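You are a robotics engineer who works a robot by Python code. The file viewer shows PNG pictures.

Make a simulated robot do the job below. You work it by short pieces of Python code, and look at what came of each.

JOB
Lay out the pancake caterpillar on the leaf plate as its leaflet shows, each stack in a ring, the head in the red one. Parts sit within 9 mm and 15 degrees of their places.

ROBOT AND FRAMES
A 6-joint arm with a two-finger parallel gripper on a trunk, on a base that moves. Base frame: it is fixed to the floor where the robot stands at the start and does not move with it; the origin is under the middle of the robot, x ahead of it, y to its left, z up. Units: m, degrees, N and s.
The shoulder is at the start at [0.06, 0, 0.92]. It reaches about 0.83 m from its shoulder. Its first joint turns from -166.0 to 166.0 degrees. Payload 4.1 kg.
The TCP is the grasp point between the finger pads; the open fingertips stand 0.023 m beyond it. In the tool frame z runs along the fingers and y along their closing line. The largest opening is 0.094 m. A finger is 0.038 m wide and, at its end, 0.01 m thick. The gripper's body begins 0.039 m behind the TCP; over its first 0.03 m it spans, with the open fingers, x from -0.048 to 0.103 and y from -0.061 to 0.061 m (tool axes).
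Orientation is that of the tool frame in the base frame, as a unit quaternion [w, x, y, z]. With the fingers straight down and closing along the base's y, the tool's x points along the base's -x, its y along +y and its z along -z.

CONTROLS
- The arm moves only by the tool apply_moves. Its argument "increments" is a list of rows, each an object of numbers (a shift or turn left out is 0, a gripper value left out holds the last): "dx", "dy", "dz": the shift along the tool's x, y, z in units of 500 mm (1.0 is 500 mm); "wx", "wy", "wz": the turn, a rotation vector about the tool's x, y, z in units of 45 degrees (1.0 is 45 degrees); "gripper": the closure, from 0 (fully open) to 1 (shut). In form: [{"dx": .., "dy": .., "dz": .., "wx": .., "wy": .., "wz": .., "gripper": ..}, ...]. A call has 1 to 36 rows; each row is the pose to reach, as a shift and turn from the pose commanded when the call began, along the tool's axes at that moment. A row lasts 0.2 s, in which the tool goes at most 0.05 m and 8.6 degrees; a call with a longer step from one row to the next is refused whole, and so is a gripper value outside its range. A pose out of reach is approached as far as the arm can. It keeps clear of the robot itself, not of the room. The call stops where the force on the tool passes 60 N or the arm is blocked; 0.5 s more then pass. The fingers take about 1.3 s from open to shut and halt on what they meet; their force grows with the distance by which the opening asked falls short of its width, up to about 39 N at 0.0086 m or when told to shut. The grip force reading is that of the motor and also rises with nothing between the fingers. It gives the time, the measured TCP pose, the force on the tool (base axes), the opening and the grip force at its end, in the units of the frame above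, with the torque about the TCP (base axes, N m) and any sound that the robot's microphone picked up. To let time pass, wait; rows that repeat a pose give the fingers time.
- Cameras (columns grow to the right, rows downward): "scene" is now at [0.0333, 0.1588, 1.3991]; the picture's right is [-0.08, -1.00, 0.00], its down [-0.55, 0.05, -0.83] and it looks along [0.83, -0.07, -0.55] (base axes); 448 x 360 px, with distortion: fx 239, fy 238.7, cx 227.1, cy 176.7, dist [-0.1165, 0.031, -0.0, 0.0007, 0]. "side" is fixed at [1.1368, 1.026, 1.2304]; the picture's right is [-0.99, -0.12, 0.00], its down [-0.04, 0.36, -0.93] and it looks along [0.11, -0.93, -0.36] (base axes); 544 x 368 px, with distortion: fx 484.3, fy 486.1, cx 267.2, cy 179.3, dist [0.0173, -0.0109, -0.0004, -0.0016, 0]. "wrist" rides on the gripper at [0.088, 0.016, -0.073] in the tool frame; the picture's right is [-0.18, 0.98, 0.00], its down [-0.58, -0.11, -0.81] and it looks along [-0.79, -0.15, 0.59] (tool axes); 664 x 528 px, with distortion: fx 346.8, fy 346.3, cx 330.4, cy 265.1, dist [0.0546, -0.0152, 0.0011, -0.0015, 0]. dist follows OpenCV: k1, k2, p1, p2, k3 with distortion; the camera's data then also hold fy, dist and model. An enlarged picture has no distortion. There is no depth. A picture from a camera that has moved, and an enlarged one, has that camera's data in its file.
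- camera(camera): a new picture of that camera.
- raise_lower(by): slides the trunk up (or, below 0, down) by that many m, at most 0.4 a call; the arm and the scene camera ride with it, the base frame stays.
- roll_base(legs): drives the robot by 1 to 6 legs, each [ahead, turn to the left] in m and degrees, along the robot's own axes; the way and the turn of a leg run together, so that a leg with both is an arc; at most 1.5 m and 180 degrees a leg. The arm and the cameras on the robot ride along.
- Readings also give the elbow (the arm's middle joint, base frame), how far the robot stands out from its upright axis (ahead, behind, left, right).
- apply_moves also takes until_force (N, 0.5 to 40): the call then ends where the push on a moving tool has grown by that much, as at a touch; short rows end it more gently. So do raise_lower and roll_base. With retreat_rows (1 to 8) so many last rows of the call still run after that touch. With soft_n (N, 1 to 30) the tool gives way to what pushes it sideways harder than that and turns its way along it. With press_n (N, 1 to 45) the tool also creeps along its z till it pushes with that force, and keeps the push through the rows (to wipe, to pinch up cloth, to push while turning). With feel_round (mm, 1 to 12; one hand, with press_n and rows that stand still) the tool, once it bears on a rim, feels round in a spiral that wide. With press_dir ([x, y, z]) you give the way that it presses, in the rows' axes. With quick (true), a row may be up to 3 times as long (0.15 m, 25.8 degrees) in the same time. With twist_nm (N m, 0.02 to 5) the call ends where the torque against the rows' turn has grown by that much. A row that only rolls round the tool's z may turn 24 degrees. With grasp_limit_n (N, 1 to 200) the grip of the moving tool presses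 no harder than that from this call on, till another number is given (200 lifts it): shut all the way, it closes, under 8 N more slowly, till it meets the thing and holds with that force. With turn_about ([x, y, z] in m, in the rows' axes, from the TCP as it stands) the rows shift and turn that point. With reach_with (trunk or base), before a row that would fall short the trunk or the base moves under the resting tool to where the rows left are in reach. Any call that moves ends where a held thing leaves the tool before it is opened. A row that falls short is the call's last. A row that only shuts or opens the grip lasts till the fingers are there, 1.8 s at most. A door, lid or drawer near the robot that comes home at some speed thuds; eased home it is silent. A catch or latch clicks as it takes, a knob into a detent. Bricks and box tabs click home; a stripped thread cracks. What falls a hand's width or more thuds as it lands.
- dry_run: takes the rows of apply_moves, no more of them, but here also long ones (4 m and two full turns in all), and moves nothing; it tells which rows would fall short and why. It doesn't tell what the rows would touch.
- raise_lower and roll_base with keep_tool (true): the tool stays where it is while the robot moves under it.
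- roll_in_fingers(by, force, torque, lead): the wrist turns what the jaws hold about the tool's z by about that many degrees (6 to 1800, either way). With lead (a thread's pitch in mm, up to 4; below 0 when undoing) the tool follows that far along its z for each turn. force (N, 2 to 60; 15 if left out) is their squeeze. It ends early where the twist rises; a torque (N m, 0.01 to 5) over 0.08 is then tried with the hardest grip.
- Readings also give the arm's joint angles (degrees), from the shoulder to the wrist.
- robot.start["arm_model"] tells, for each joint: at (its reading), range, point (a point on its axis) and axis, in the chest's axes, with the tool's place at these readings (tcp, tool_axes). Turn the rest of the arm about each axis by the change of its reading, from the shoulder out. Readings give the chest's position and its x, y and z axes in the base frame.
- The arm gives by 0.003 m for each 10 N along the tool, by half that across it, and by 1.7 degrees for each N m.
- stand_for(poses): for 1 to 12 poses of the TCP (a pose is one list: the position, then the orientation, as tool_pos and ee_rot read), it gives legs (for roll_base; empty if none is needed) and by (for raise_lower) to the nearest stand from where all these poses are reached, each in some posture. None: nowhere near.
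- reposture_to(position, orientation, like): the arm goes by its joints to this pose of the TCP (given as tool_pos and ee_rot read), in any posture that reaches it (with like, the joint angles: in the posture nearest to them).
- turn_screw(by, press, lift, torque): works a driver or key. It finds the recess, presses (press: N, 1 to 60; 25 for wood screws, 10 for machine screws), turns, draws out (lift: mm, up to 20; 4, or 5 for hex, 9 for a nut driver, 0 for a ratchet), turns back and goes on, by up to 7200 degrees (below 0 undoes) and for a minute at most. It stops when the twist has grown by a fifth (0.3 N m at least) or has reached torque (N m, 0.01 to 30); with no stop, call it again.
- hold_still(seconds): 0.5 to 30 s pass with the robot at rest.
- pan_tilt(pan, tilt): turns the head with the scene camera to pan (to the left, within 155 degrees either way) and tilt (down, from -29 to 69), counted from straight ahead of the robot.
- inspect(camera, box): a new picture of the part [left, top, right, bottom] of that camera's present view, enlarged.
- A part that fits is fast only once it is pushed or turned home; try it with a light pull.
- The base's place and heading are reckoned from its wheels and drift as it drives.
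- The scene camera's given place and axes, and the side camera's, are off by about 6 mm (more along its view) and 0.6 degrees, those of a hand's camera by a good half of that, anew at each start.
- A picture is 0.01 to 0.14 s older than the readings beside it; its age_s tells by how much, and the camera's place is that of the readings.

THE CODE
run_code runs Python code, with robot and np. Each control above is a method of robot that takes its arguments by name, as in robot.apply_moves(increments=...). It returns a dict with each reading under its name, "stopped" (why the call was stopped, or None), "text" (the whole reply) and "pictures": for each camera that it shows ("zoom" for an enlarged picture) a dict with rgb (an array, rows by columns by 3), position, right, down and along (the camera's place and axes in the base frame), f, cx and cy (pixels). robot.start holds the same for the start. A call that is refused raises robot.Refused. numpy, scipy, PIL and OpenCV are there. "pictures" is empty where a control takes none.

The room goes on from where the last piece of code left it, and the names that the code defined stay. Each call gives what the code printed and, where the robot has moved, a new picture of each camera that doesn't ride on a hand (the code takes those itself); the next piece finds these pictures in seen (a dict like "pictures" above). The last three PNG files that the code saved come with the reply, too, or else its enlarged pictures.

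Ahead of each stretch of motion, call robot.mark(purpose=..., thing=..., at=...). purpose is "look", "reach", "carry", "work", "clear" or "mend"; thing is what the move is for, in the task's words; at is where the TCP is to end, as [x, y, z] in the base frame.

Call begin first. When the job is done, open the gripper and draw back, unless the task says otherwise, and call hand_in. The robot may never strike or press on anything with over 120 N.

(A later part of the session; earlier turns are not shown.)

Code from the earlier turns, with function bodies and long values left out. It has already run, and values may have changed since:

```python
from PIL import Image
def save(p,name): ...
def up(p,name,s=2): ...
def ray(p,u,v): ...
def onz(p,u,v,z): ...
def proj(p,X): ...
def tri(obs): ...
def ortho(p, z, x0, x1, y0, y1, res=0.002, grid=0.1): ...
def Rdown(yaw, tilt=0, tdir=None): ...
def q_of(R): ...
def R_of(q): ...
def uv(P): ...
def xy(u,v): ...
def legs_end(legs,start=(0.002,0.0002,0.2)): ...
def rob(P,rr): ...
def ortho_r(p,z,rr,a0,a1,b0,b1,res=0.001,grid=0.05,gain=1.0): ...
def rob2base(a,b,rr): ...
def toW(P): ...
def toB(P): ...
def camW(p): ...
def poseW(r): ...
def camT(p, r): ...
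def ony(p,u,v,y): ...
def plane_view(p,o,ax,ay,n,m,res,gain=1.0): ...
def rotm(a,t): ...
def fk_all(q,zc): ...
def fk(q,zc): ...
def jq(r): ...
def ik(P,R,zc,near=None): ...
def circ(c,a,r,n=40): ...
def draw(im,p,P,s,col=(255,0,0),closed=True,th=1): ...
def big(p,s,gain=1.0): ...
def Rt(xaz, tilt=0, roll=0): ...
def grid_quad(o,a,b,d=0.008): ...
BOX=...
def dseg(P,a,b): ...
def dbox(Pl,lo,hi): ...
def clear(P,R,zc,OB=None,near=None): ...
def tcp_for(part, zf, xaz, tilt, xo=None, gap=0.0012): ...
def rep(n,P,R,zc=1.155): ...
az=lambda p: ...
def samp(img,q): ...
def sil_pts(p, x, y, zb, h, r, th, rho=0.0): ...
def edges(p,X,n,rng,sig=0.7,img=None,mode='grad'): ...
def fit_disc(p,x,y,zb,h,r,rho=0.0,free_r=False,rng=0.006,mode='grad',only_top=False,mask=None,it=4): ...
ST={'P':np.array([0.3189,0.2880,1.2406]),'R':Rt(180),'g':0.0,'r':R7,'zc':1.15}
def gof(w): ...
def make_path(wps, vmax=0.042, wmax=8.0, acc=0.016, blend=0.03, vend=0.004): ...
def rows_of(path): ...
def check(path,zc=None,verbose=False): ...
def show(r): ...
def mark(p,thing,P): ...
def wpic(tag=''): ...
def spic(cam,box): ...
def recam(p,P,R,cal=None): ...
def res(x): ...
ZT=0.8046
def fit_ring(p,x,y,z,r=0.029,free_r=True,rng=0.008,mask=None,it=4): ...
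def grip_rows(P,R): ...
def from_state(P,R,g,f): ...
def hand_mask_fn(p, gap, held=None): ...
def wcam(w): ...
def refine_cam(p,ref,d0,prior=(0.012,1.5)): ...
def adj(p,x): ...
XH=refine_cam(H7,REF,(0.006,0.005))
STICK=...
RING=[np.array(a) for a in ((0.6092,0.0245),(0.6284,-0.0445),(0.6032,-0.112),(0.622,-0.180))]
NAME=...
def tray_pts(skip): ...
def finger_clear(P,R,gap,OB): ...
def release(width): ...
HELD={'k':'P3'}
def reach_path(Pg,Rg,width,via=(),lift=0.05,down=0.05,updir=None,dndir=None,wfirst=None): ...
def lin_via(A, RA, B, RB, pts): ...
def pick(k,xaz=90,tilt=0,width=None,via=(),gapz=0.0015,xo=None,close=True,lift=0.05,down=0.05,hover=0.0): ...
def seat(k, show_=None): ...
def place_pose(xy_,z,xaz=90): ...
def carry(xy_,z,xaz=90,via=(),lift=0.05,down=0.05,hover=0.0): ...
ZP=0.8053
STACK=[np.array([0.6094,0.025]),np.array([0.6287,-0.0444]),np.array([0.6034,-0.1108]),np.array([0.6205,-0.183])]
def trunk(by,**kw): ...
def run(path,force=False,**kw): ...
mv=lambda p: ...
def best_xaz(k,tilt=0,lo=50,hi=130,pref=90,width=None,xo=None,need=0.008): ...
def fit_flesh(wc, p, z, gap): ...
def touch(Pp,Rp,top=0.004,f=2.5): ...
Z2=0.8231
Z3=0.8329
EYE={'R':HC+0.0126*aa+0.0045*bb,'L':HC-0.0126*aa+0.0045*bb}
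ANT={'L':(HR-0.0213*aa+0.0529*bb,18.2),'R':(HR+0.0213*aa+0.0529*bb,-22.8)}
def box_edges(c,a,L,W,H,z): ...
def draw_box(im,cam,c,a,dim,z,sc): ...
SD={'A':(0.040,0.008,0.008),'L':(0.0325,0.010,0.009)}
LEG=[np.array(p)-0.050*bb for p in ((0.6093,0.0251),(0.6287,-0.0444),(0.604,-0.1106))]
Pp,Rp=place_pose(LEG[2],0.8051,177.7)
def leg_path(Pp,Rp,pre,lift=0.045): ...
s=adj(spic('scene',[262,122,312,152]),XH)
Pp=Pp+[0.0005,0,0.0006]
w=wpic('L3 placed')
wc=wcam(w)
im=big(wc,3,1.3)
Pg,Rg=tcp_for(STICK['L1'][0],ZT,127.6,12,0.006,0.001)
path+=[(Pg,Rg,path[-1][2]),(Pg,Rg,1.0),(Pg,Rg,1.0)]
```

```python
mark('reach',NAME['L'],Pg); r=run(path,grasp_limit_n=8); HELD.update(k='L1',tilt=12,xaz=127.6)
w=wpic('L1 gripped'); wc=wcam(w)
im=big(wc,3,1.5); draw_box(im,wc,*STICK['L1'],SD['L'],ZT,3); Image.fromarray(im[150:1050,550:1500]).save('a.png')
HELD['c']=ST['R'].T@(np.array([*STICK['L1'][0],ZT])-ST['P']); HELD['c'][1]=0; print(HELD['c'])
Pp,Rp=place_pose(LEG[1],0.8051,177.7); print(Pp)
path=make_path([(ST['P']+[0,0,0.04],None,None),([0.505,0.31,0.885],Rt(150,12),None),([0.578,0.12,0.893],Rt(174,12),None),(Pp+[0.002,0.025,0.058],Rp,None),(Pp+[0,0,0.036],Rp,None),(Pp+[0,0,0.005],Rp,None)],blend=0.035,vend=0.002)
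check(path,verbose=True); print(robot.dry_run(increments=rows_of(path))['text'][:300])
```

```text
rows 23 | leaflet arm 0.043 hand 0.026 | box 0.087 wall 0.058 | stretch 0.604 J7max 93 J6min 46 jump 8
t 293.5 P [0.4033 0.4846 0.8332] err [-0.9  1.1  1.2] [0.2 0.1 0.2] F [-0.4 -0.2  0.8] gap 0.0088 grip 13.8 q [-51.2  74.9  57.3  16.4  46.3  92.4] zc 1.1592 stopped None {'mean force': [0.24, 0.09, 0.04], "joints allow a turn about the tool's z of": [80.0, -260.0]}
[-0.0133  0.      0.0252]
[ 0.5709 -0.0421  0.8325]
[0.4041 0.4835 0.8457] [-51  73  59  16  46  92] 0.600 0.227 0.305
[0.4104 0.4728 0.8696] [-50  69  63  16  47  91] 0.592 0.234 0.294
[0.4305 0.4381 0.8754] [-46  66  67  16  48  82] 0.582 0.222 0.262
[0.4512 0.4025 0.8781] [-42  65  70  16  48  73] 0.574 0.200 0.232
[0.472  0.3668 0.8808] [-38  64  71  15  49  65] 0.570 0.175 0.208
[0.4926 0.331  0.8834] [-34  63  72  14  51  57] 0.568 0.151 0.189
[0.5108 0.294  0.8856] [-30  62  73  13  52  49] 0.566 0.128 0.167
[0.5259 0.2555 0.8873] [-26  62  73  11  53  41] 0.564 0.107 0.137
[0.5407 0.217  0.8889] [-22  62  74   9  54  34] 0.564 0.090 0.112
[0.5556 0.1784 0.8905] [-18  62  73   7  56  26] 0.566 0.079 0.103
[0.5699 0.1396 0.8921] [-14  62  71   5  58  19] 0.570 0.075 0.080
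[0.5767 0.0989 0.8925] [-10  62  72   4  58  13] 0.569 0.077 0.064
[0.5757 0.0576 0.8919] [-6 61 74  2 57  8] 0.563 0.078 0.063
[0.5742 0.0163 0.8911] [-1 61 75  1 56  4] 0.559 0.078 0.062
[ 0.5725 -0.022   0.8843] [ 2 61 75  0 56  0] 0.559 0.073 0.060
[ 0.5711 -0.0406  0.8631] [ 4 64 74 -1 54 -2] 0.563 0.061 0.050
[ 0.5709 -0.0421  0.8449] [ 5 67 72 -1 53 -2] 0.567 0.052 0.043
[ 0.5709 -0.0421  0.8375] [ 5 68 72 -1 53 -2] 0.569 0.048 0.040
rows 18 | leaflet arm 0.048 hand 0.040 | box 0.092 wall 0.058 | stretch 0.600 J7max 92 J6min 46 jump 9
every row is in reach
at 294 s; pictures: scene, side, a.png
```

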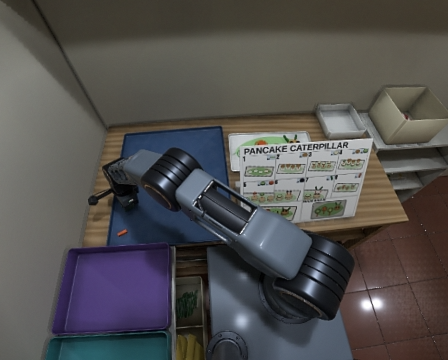

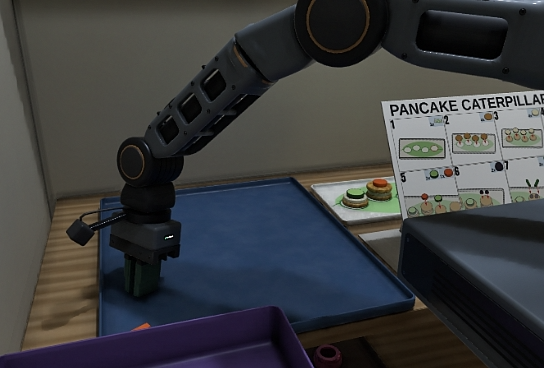

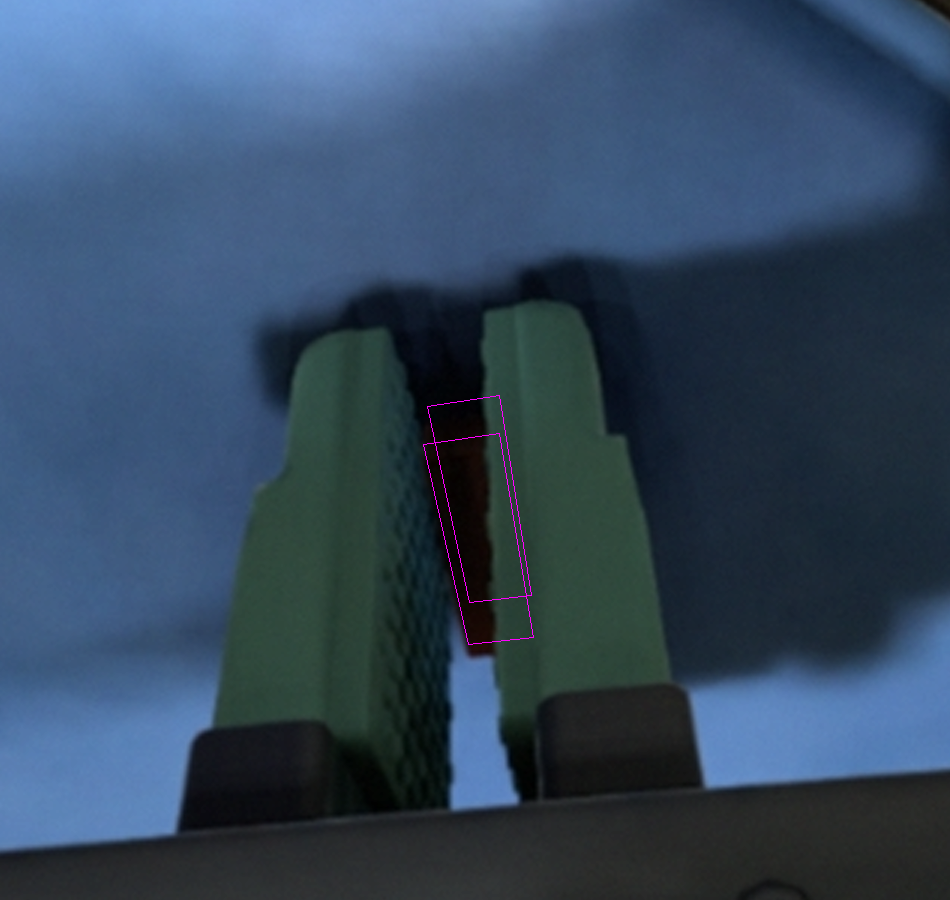

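```python
HELD['c']=HELD['c']+ST['R'].T@(-0.0025*np.array([np.cos(np.radians(127.6)),np.sin(np.radians(127.6)),0])+[0,0,-0.0004])
Pp,Rp=place_pose(LEG[1],0.8051,177.7); print(Pp)
path=make_path([(ST['P']+[0,0,0.04],None,None),([0.505,0.31,0.885],Rt(150,12),None),([0.578,0.12,0.893],Rt(174,12),None),(Pp+[0.002,0.025,0.058],Rp,None),(Pp+[0,0,0.036],Rp,None),(Pp+[0,0,0.005],Rp,None)],blend=0.035,vend=0.002)
mark('carry',NAME['L'],Pp); run(path); STICK.pop('L1')
w=wpic('L1 hover'); wc=wcam(w)
im=big(wc,2,1.2); draw_box(im,wc,LEG[1],-2.3,SD['L'],0.8101,2); draw_box(im,wc,LEG[2],-2.3,SD['L'],0.8051,2)
for p in RING: draw(im,wc,circ(np.array([p[0],p[1],ZP]),np.array([0,0,1.]),0.0315),2)
Image.fromarray(im).save('a.png')
```

```text
[ 0.5684 -0.042   0.8329]
rows 18 | leaflet arm 0.048 hand 0.038 | box 0.092 wall 0.058 | stretch 0.600 J7max 92 J6min 46 jump 9
t 297.5 P [ 0.5676 -0.0402  0.8378] err [-0.8  1.8 -0.1] [-0.2  0.1  0.2] F [0.  0.1 0.5] gap 0.0087 grip 13.7 q [ 4.4 67.2 72.7 -0.3 52.1 -1.8] zc 1.1592 stopped None {"joints allow a turn about the tool's z of": [170.0, -170.0]}
at 298 s; pictures: scene, side, a.png
```

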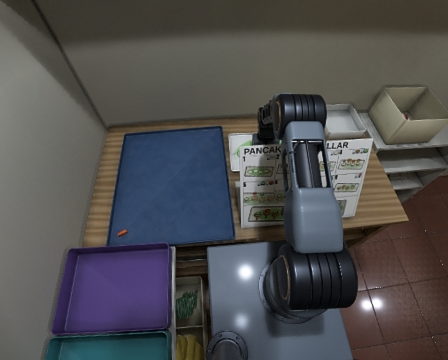

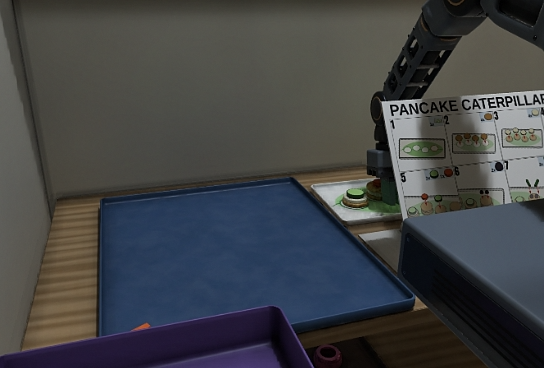

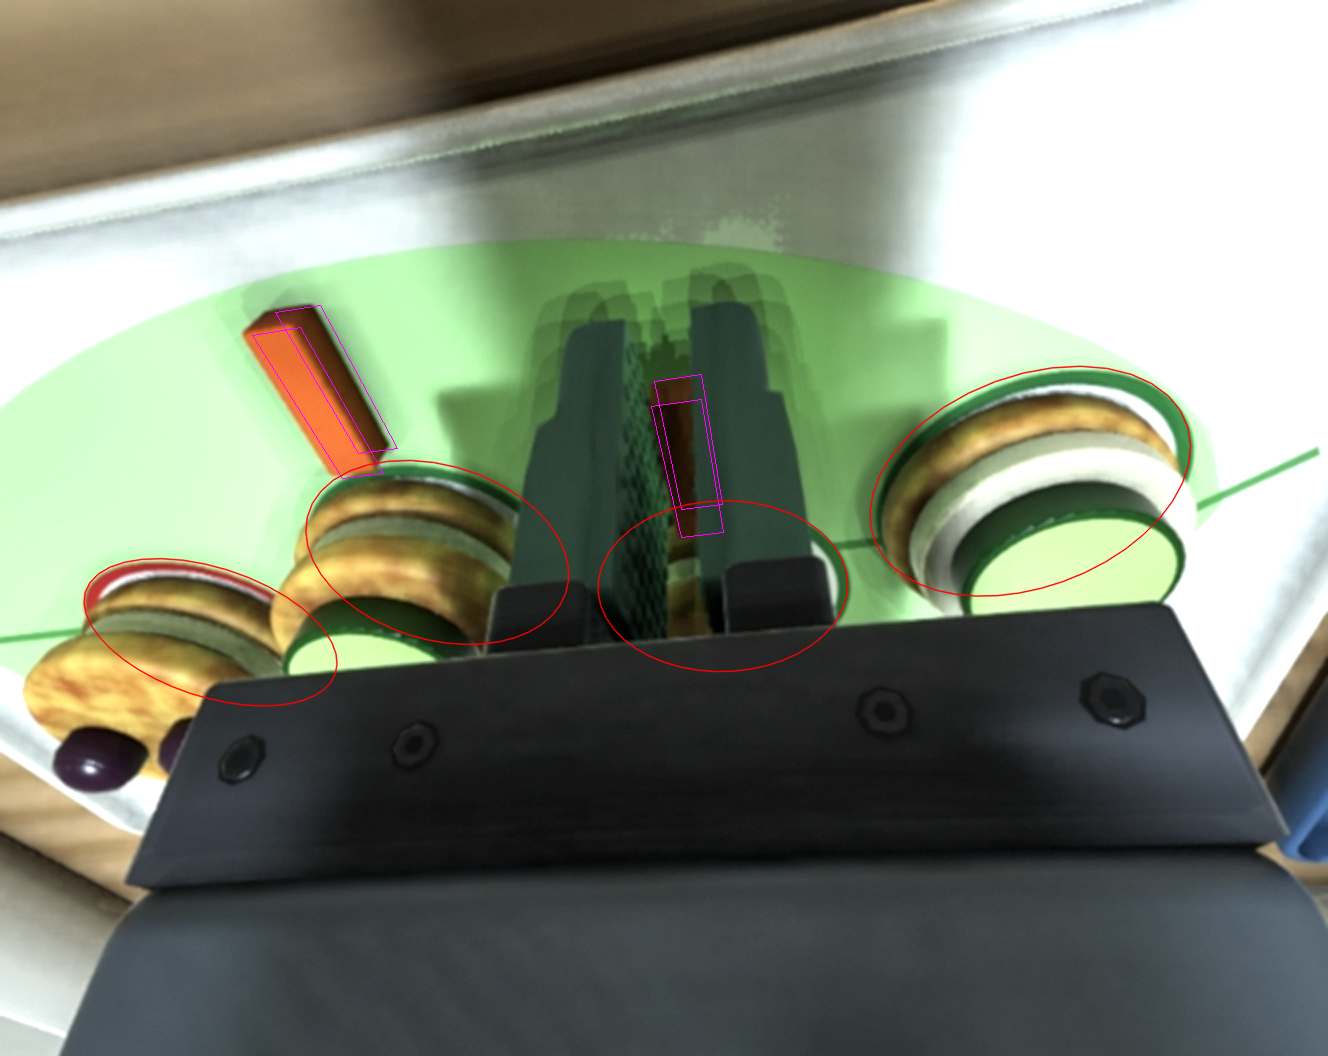

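```python
Pp=Pp+[0.0003,-0.0005,0]
mark('carry',NAME['L'],Pp)
run([(Pp+[0,0,0.002],Rp,1.0),(Pp,Rp,1.0),(Pp,Rp,1.0)])
release(0.022)
w=wpic('L1 placed'); wc=wcam(w)
im=big(wc,3,1.3); draw_box(im,wc,LEG[1],-2.3,SD['L'],0.8051,3); Image.fromarray(im[150:1050,550:1500]).save('a.png')
STICK['L2']=(np.array([0.3015,0.4972]),115.6)
Pg,Rg=tcp_for(STICK['L2'][0],ZT,115.6,12,0.006,0.001); print(Pg,finger_clear(Pg,Rg,0.025,tray_pts('L2')))
path=make_path([(ST['P']+[0,0,0.036],None,None),(ST['P']+[0.002,0.035,0.057],None,gof(0.025)),([0.572,0.125,0.892],Rt(170,12),None),([0.45,0.34,0.887],Rt(140,12),None),(Pg+[0.004,0,0.045],Rg,None),(Pg,Rg,None)],blend=0.035,vend=0.003)
path+=[(Pg,Rg,path[-1][2]),(Pg,Rg,1.0),(Pg,Rg,1.0)]
check(path,verbose=True); print(np.min([finger_clear(P,R,0.025,BOX) for P,R,g in path],0)); print(robot.dry_run(increments=rows_of(path))['text'][:300])
```

```text
rows 3 | leaflet arm 0.045 hand 0.037 | box 0.388 wall 0.187 | stretch 0.568 J7max 2 J6min 52 jump 1
t 298.3 P [ 0.569  -0.0419  0.8327] err [ 0.3  0.5 -0.2] [-0.2  0.1  0.2] F [0.8 0.1 1.2] gap 0.0087 grip 13.7 q [ 4.6 68.  72.1 -0.4 52.  -1.9] zc 1.1592 stopped None {"joints allow a turn about the tool's z of": [170.0, -170.0]}
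rows 2 | leaflet arm 0.045 hand 0.037 | box 0.388 wall 0.187 | stretch 0.568 J7max 2 J6min 52 jump 0
t 299.3 P [ 0.569  -0.0418  0.8326] err [ 0.2  0.7 -0.3] [-0.2  0.1  0.2] F [-0.6  0.1  0.1] gap 0.0221 grip 0.1 q [ 4.5 68.1 72.  -0.4 52.  -1.8] zc 1.1592 stopped None {'mean force': [0.14, -0.13, 0.08], "joints allow a turn about the tool's z of": [170.0, -170.0]}
[0.2981 0.5042 0.832 ] (np.float64(0.009677642568617693), np.float64(0.045460053000466134))
[ 0.5687 -0.0425  0.8463] [ 5 66 73 -1 53 -2] 0.565 0.052 0.042
[ 0.5692 -0.0339  0.8725] [ 4 63 75  0 54 -1] 0.559 0.066 0.052
[0.5707 0.0021 0.8884] [ 0 61 76  1 55  2] 0.556 0.075 0.060
[0.5712 0.0428 0.8907] [-4 61 76  2 56  8] 0.558 0.076 0.059
[0.5716 0.0836 0.8914] [-8 61 74  4 56 13] 0.562 0.075 0.059
[0.5676 0.124  0.8917] [-12  62  73   5  56  19] 0.564 0.073 0.070
[0.5514 0.1613 0.8912] [-16  60  76   8  54  26] 0.556 0.073 0.093
[0.5313 0.1968 0.8903] [-20  59  79  10  52  33] 0.547 0.078 0.092
[0.5111 0.2323 0.8895] [-24  58  81  12  49  41] 0.539 0.092 0.111
[0.491  0.2677 0.8887] [-28  57  83  14  47  48] 0.535 0.112 0.135
[0.4709 0.3032 0.8879] [-33  57  83  16  45  56] 0.533 0.136 0.152
[0.4493 0.3378 0.8868] [-37  57  84  17  43  64] 0.532 0.162 0.170
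[0.4236 0.3694 0.8852] [-41  57  84  18  41  72] 0.529 0.189 0.193
[0.3963 0.3996 0.8834] [-46  57  85  19  39  80] 0.528 0.217 0.220
[0.369  0.4299 0.8816] [-50  57  84  20  37  88] 0.530 0.246 0.252
[0.3418 0.4602 0.8797] [-55  58  83  19  36  97] 0.535 0.275 0.288
[0.3157 0.489  0.8767] [-59  60  80  18  35 107] 0.543 0.296 0.323
[0.3007 0.504  0.8589] [-61  63  78  18  34 111] 0.551 0.297 0.340
[0.2989 0.5042 0.8402] [-62  65  76  18  32 111] 0.555 0.292 0.339
[0.2981 0.5042 0.832 ] [-62  67  76  19  32 111] 0.557 0.290 0.338
[0.2981 0.5042 0.832 ] [-62  67  76  19  32 111] 0.557 0.290 0.338
[0.2981 0.5042 0.832 ] [-62  67  76  19  32 111] 0.557 0.290 0.338
[0.2981 0.5042 0.832 ] [-62  67  76  19  32 111] 0.557 0.290 0.338
rows 23 | leaflet arm 0.052 hand 0.042 | box 0.000 wall 0.034 | stretch 0.565 J7max 111 J6min 32 jump 10
[0.0196 0.0105]
every row is in reach
at 299 s; pictures: scene, side, a.png
```

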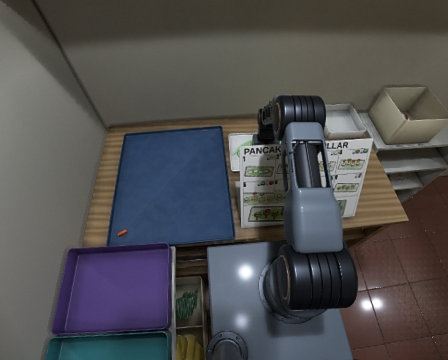

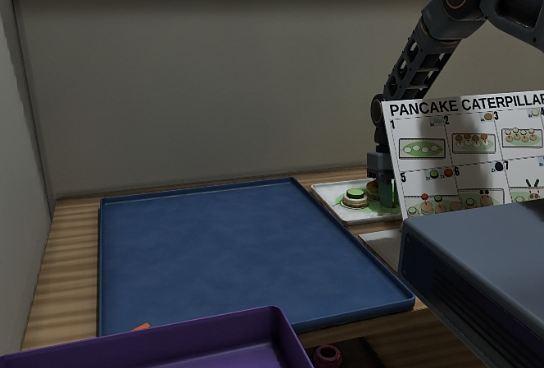

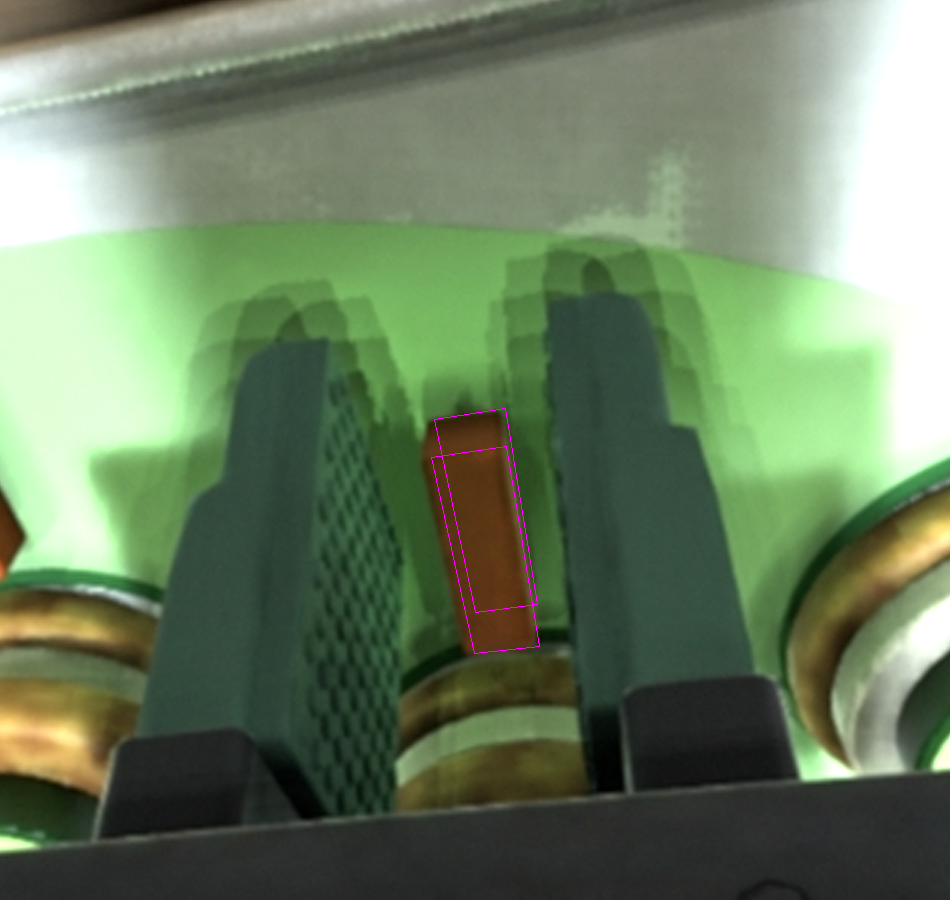

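```python
mark('reach',NAME['L'],Pg); r=run(path,force=True,grasp_limit_n=8); HELD.update(k='L2',tilt=12,xaz=115.6)
w=wpic('L2 gripped'); wc=wcam(w)
im=big(wc,3,1.8); draw_box(im,wc,*STICK['L2'],SD['L'],ZT,3); Image.fromarray(im[150:1050,550:1500]).save('a.png')
HELD['c']=ST['R'].T@(np.array([*STICK['L2'][0],ZT])-ST['P']); HELD['c'][1]=0; print(HELD['c'])
```

```text
rows 23 | leaflet arm 0.052 hand 0.042 | box 0.000 wall 0.034 | stretch 0.565 J7max 111 J6min 32 jump 10
t 305.7 P [0.2982 0.5053 0.8332] err [0.  1.1 1.2] [0.4 0.1 0. ] F [-0.8 -0.2  1.3] gap 0.0093 grip 5.6 q [-61.7  66.5  75.3  18.7  32.7 110.9] zc 1.1592 stopped None {'mean force': [0.14, 0.08, 0.3], "joints allow a turn about the tool's z of": [60.0, -280.0]}
[-0.0133  0.      0.0252]
at 306 s; pictures: scene, side, a.png
```

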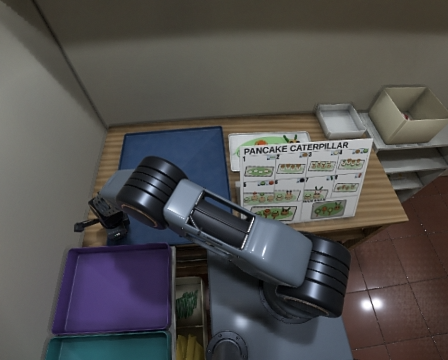

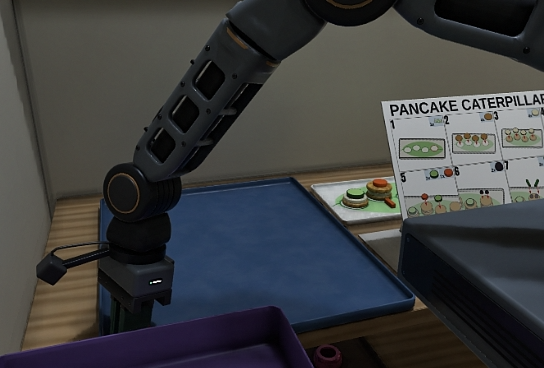

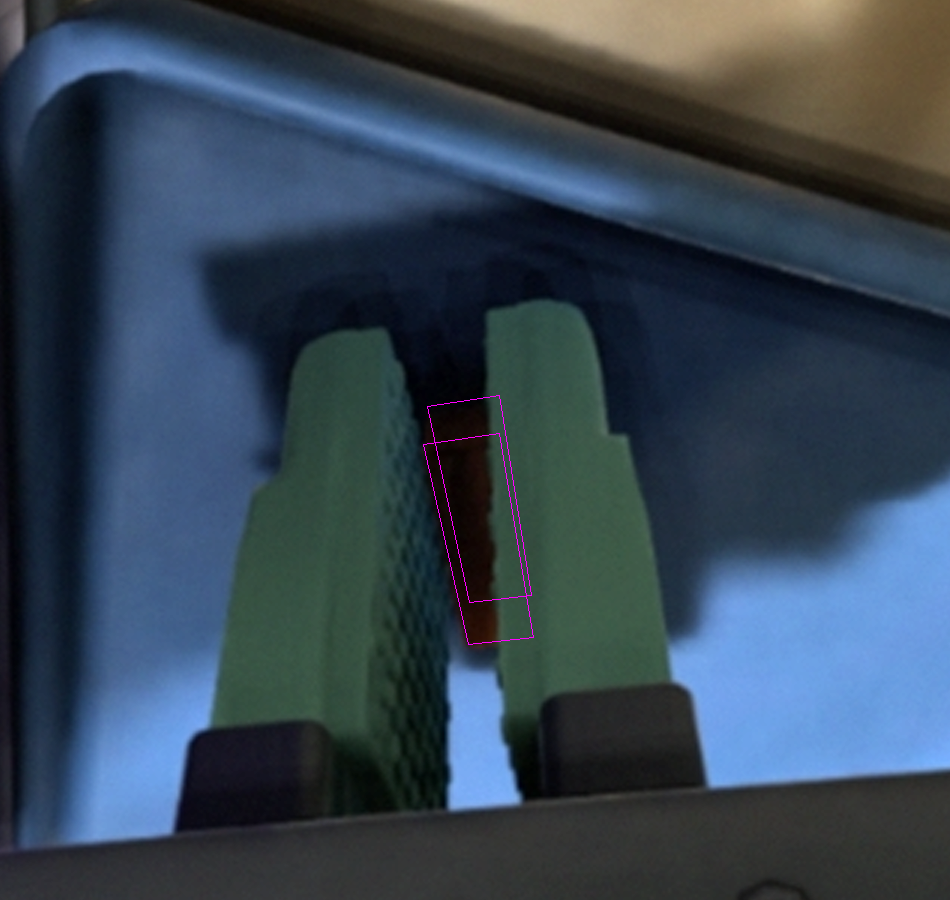

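```python
HELD['c']=HELD['c']+ST['R'].T@(-0.0012*np.array([np.cos(np.radians(115.6)),np.sin(np.radians(115.6)),0])+[0,0,-0.0004])
Pp,Rp=place_pose(LEG[0],0.8051,177.7); print(Pp)
path=make_path([(ST['P']+[0.004,0,0.045],None,None),([0.45,0.335,0.887],Rt(142,12),None),([0.565,0.15,0.89],Rt(170,12),None),(Pp+[0,0.02,0.055],Rp,None),(Pp+[0,0,0.034],Rp,None),(Pp+[0,0,0.005],Rp,None)],blend=0.035,vend=0.002)
check(path,verbose=False); bc=np.min([finger_clear(P,R,0.01,BOX) for P,R,g in path],0); print(bc)
hm=min(clear(P,R,ST['zc'])[3] for P,R,g in path); am=min(clear(P,R,ST['zc'])[2] for P,R,g in path); assert min(hm,am)>0.015 and bc.min()>0.01
mark('carry',NAME['L'],Pp); run(path,force=True); STICK.pop('L2')
w=wpic('L2 hover'); wc=wcam(w)
im=big(wc,2,1.2); draw_box(im,wc,LEG[0],-2.3,SD['L'],0.8101,2)
for i in (1,2): draw_box(im,wc,LEG[i],-2.3,SD['L'],0.8051,2)
for p in RING: draw(im,wc,circ(np.array([p[0],p[1],ZP]),np.array([0,0,1.]),0.0315),2)
Image.fromarray(im).save('a.png')
```

```text
[0.5503 0.0275 0.8329]
rows 18 | leaflet arm 0.042 hand 0.025 | box 0.000 wall 0.034 | stretch 0.561 J7max 111 J6min 33 jump 11
[0.0278 0.0233]
rows 18 | leaflet arm 0.042 hand 0.025 | box 0.000 wall 0.034 | stretch 0.561 J7max 111 J6min 33 jump 11
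t 309.7 P [0.5504 0.0286 0.8375] err [ 0.   1.1 -0.4] [ 0.1  0.4 -0.1] F [-0.5  0.2  0.1] gap 0.0093 grip 5.6 q [-3.  64.6 78.6  1.4 49.1  4.1] zc 1.1592 stopped None {"joints allow a turn about the tool's z of": [160.0, -170.0]}
at 310 s; pictures: scene, side, a.png
```

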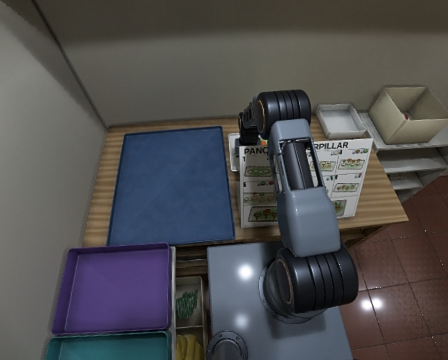

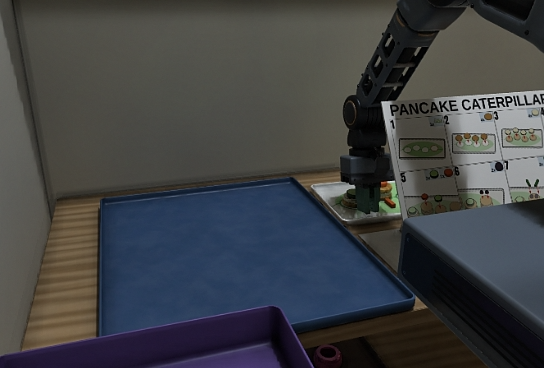

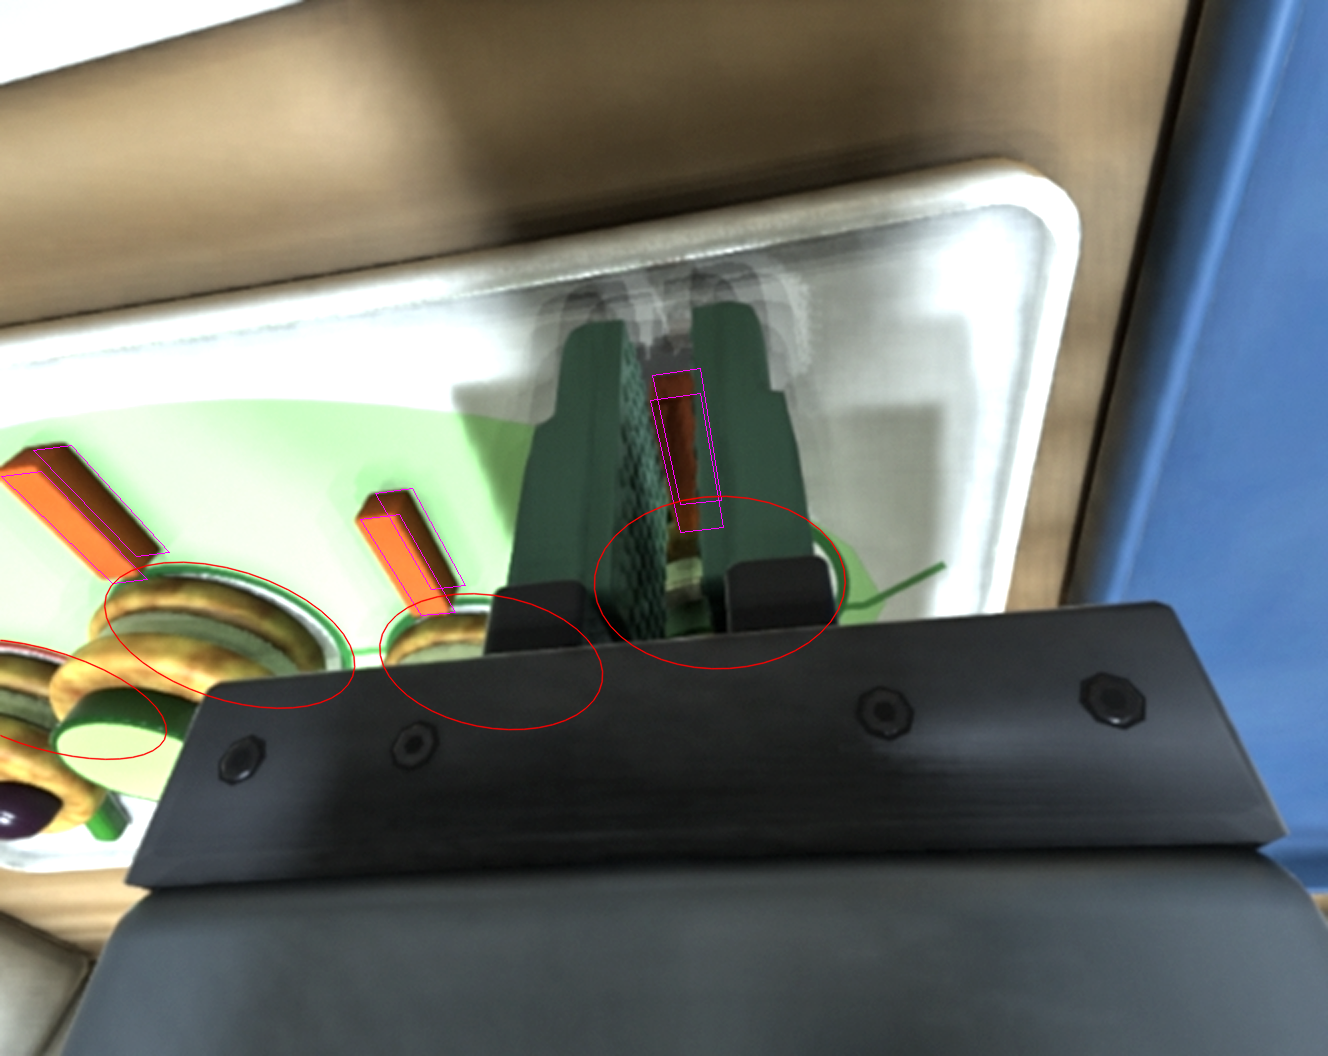

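```python
Pp=Pp+[0.0,-0.0003,0]
mark('carry',NAME['L'],Pp)
run([(Pp+[0,0,0.002],Rp,1.0),(Pp,Rp,1.0),(Pp,Rp,1.0)])
release(0.022)
w=wpic('L2 placed'); wc=wcam(w)
im=big(wc,3,1.3); draw_box(im,wc,LEG[0],-2.3,SD['L'],0.8051,3); Image.fromarray(im[150:1050,550:1500]).save('a.png')
KEY=np.array([[*p,0.814] for p in LEG]+[[p[0],p[1],0.842] for p in STACK]+[[0.695,-0.158,0.813],[0.692,-0.216,0.813],[0.61,0.06,0.805],[0.62,-0.215,0.833]])
for P,xz,tl in (([0.57,0.12,1.0],110,0),([0.56,0.12,1.02],115,0),([0.55,0.10,1.02],120,0),([0.58,0.10,1.02],110,0),([0.55,0.12,1.02],120,-5),([0.54,0.08,1.03],130,0)):
    P=np.array(P); R=Rt(xz,tl); c=recam(w,P,R); m=hand_mask_fn(c,0.094)(KEY); q,d,a,h=clear(P,R,ST['zc'])
    print(P,xz,tl,m.astype(int),'%.3f %.3f %.3f'%(d,a,h),np.round(proj(c,KEY)[[0,3,6,8,9]]).astype(int).tolist())
```

```text
rows 3 | leaflet arm 0.039 hand 0.024 | box 0.326 wall 0.205 | stretch 0.550 J7max 4 J6min 48 jump 1
t 310.4 P [0.5498 0.0277 0.8329] err [-0.6  0.6 -0. ] [0.  0.3 0. ] F [ 0.4 -0.2  0.9] gap 0.0093 grip 5.9 q [-3.  65.2 78.3  1.4 48.7  4.1] zc 1.1592 stopped None {"joints allow a turn about the tool's z of": [160.0, -170.0]}
rows 2 | leaflet arm 0.039 hand 0.024 | box 0.326 wall 0.205 | stretch 0.550 J7max 4 J6min 48 jump 0
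t 311.4 P [0.5498 0.0277 0.8328] err [-0.6  0.6 -0.1] [0.  0.3 0. ] F [ 0.2 -0.6  1. ] gap 0.0225 grip 0.2 q [-3.  65.2 78.3  1.4 48.7  4.1] zc 1.1592 stopped None {'mean force': [-0.28, 0.05, 0.34], "joints allow a turn about the tool's z of": [160.0, -170.0]}
[0.57 0.12 1.  ] 110 0 [1 1 1 1 1 1 1 1 1 1 1] 0.524 0.087 0.067 [[303, 144], [362, 176], [333, 302], [377, 300], [371, 111]]
[0.56 0.12 1.02] 115 0 [1 1 1 1 1 1 1 1 1 1 1] 0.516 0.083 0.056 [[307, 131], [361, 164], [320, 290], [362, 291], [373, 104]]
[0.55 0.1  1.02] 120 0 [1 1 1 1 1 1 1 1 1 1 1] 0.502 0.070 0.035 [[315, 111], [371, 151], [312, 282], [352, 286], [386, 88]]
[0.58 0.1  1.02] 110 0 [1 1 1 1 1 1 1 1 1 1 1] 0.531 0.098 0.069 [[295, 107], [355, 138], [328, 280], [373, 281], [363, 71]]
[0.55 0.12 1.02] 120 -5 [1 1 1 1 1 1 1 1 1 1 1] 0.502 0.073 0.045 [[304, 108], [359, 147], [305, 268], [345, 269], [374, 84]]
[0.54 0.08 1.03] 130 0 [1 1 1 1 1 1 1 1 1 1 1] 0.489 0.065 0.017 [[322, 85], [374, 134], [286, 266], [324, 276], [396, 74]]
at 311 s; pictures: scene, side, a.png
```

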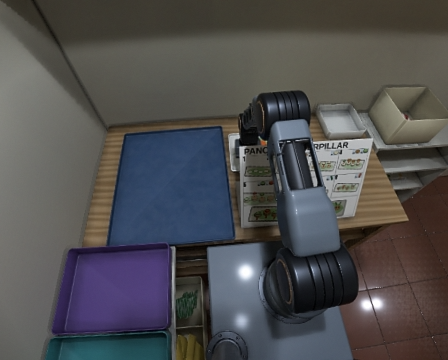

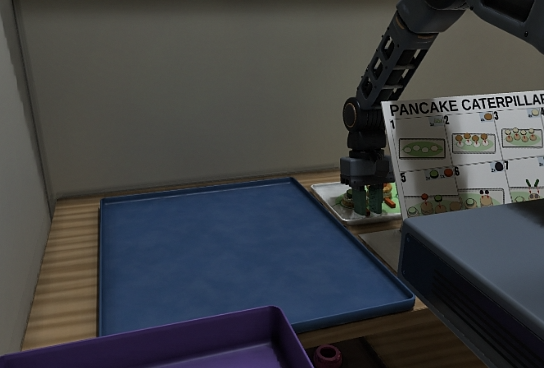

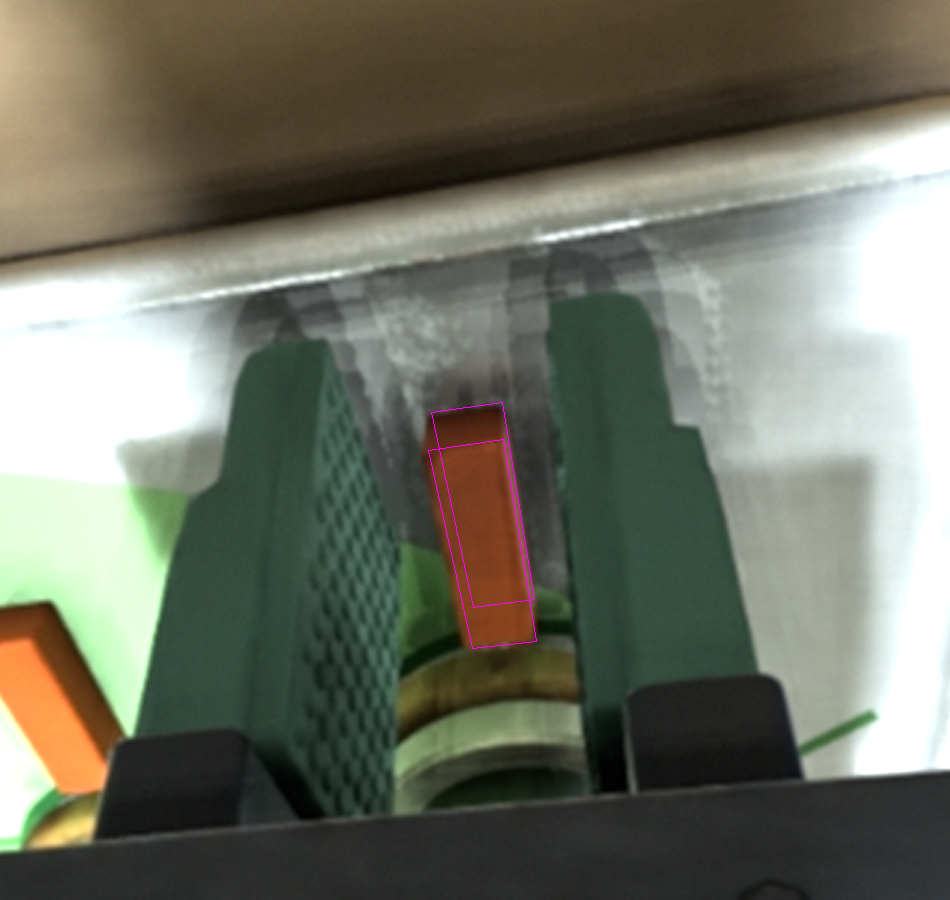

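```python
Pf=np.array([0.57,0.125,1.01]); Rf=Rt(112,0)
path=make_path([(ST['P']+[0,0,0.04],None,None),([0.572,0.07,0.92],Rt(155,8),gof(0.05)),(Pf,Rf,0.0)],blend=0.03,vend=0.004)
path+=[path[-1]]*2
mark('clear',NAME['L'],Pf); run(path)
w=wpic('final'); wc=wcam(w)
Image.fromarray(big(wc,2,1.0)).save('a.png')
z=camW(robot.inspect(camera='wrist',box=[200,90,480,330])['pictures']['zoom'])
Image.fromarray(big(z,2,1.0)).save('b.png')
```

```text
rows 14 | leaflet arm 0.046 hand 0.028 | box 0.326 wall 0.170 | stretch 0.546 J7max 82 J6min 49 jump 10
t 314.3 P [0.5716 0.1258 1.0107] err [1.6 0.8 0.7] [0.2 0.2 0.1] F [ 0.4 -0.1 -0.6] gap 0.0923 grip 0.0 q [-13.8  42.4  85.1   0.3  52.8  81.7] zc 1.1592 stopped None {'mean force': [0.03, 0.03, 0.24], "joints allow a turn about the tool's z of": [90.0, -250.0]}
at 314 s; pictures: scene, side, a.png, b.png
```

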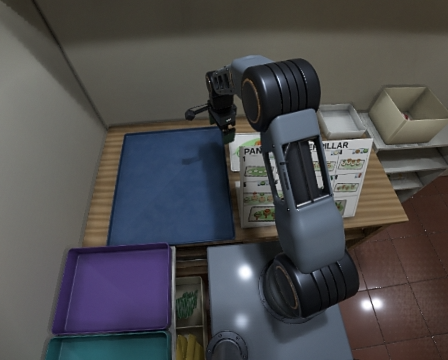

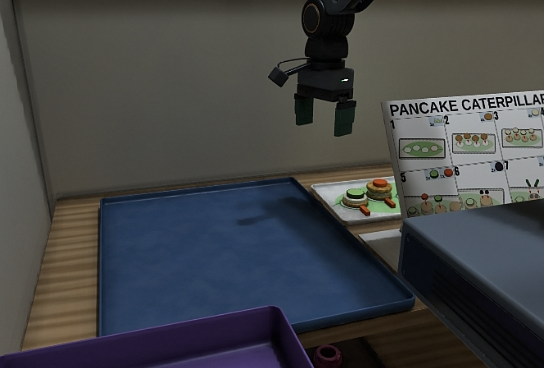

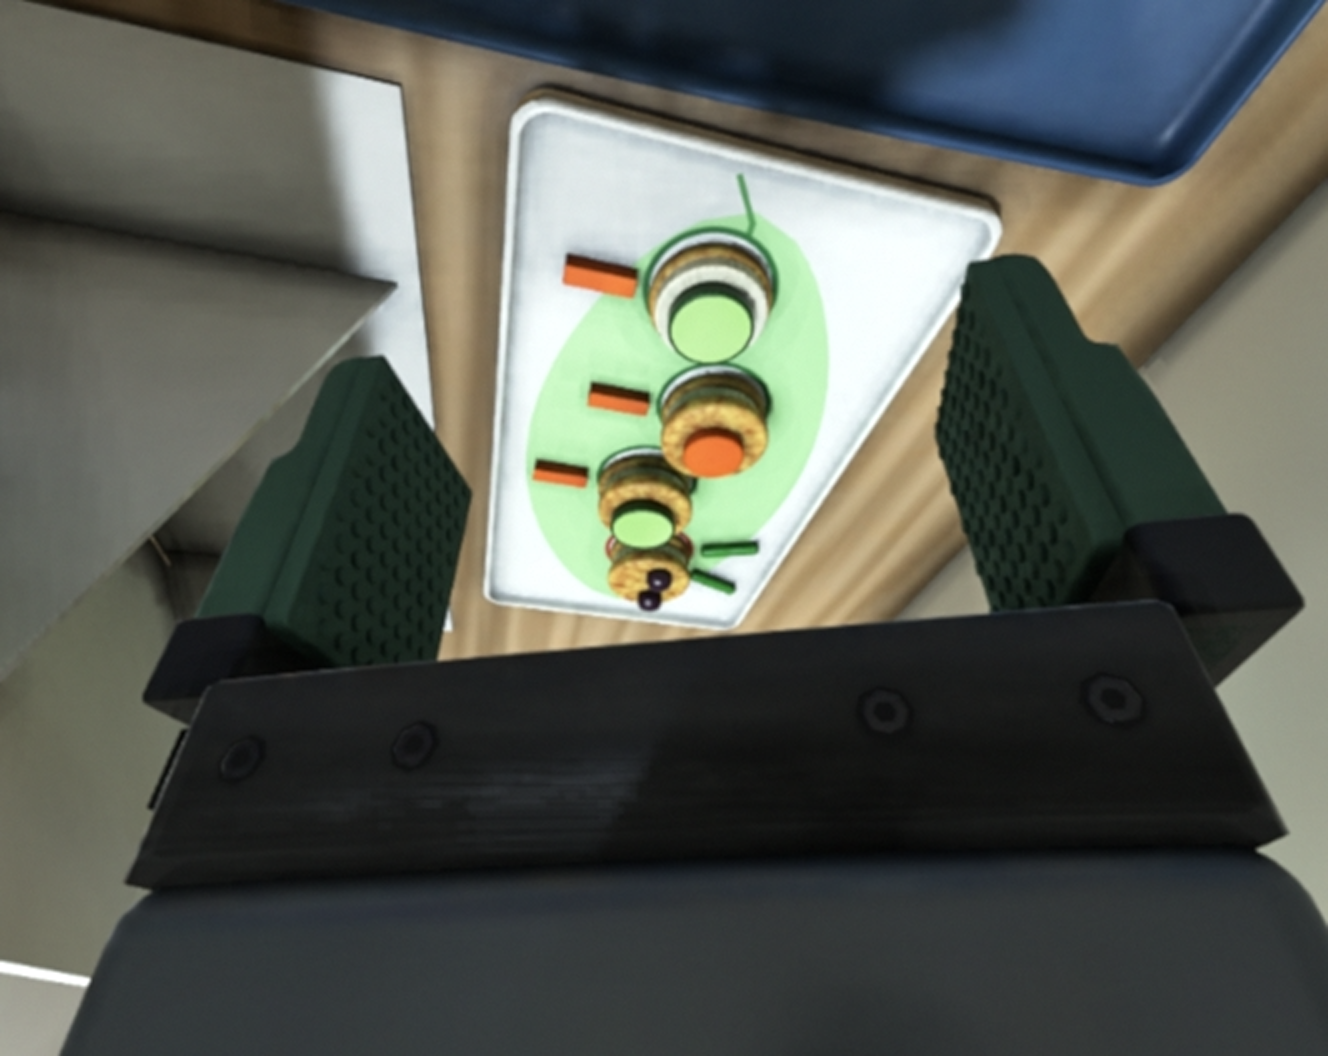

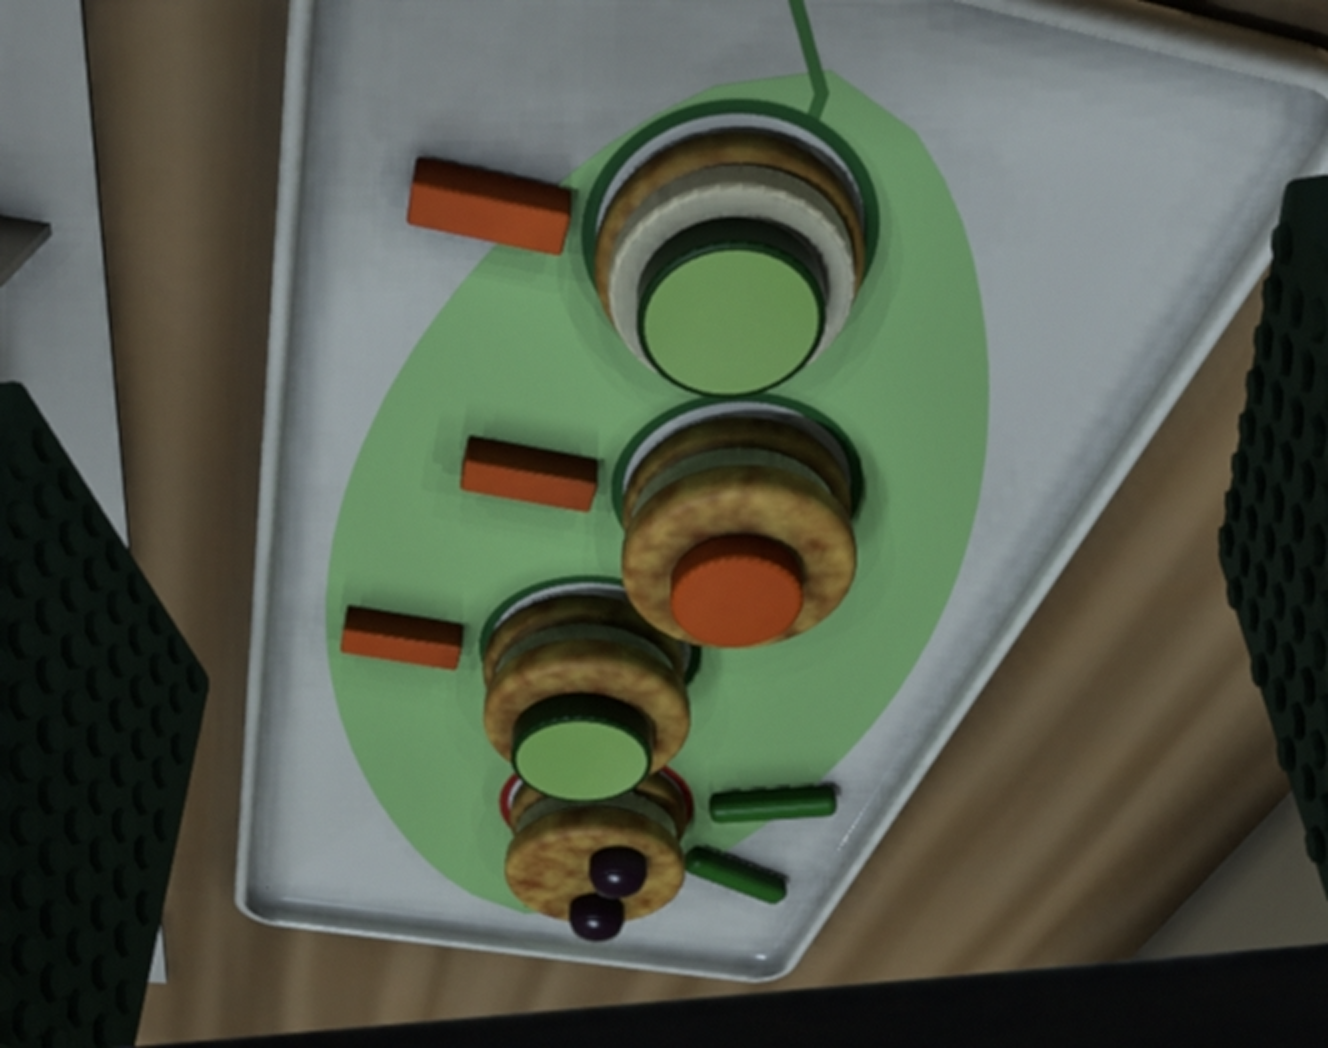

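```python
zc_=recam(dict(z,cmd=w['cmd']),*w['cmd']) if False else None
zz=dict(z)
# carry the wrist calibration over to the enlarged picture
M=np.array([wc['right'],wc['down'],wc['along']]).T@np.array([w['right'],w['down'],w['along']])
for k in ('right','down','along'): zz[k]=M@z[k]
zz['position']=wc['position']
im=big(zz,2,1.1)
for i in range(3): draw_box(im,zz,LEG[i],-2.3,SD['L'],0.8051,2)
draw_box(im,zz,ANT['L'][0],18.2,SD['A'],0.8051,2); draw_box(im,zz,ANT['R'][0],-22.8,SD['A'],0.8051,2)
up_=np.array([0,0,1.])
for p in RING: draw(im,zz,circ(np.array([p[0],p[1],ZP]),up_,0.0315),2)
for p,zt,r_ in ((RING[0],Z2+0.010,0.019),(RING[1],Z3+0.009,0.0155),(RING[2],Z3+0.010,0.019),(RING[3],Z3-0.002,0.0275),(EYE['L'],Z3+0.0075,0.0085),(EYE['R'],Z3+0.0075,0.0085)):
    draw(im,zz,circ(np.array([p[0],p[1],zt]),up_,r_),2)
Image.fromarray(im).save('a.png')
o=ortho(zz,0.813,0.50,0.73,-0.26,0.09,0.0003,0); Image.fromarray((255*(o/255.)**0.75).astype(np.uint8)).save('b.png')
import glob,os
print(sorted(glob.glob('*.png'),key=os.path.getmtime))
```

```text
['z1.png', 'z2.png', 'w0.png', 'c.png', 'a.png', 'b.png']
at 314 s; pictures: a.png, b.png
```

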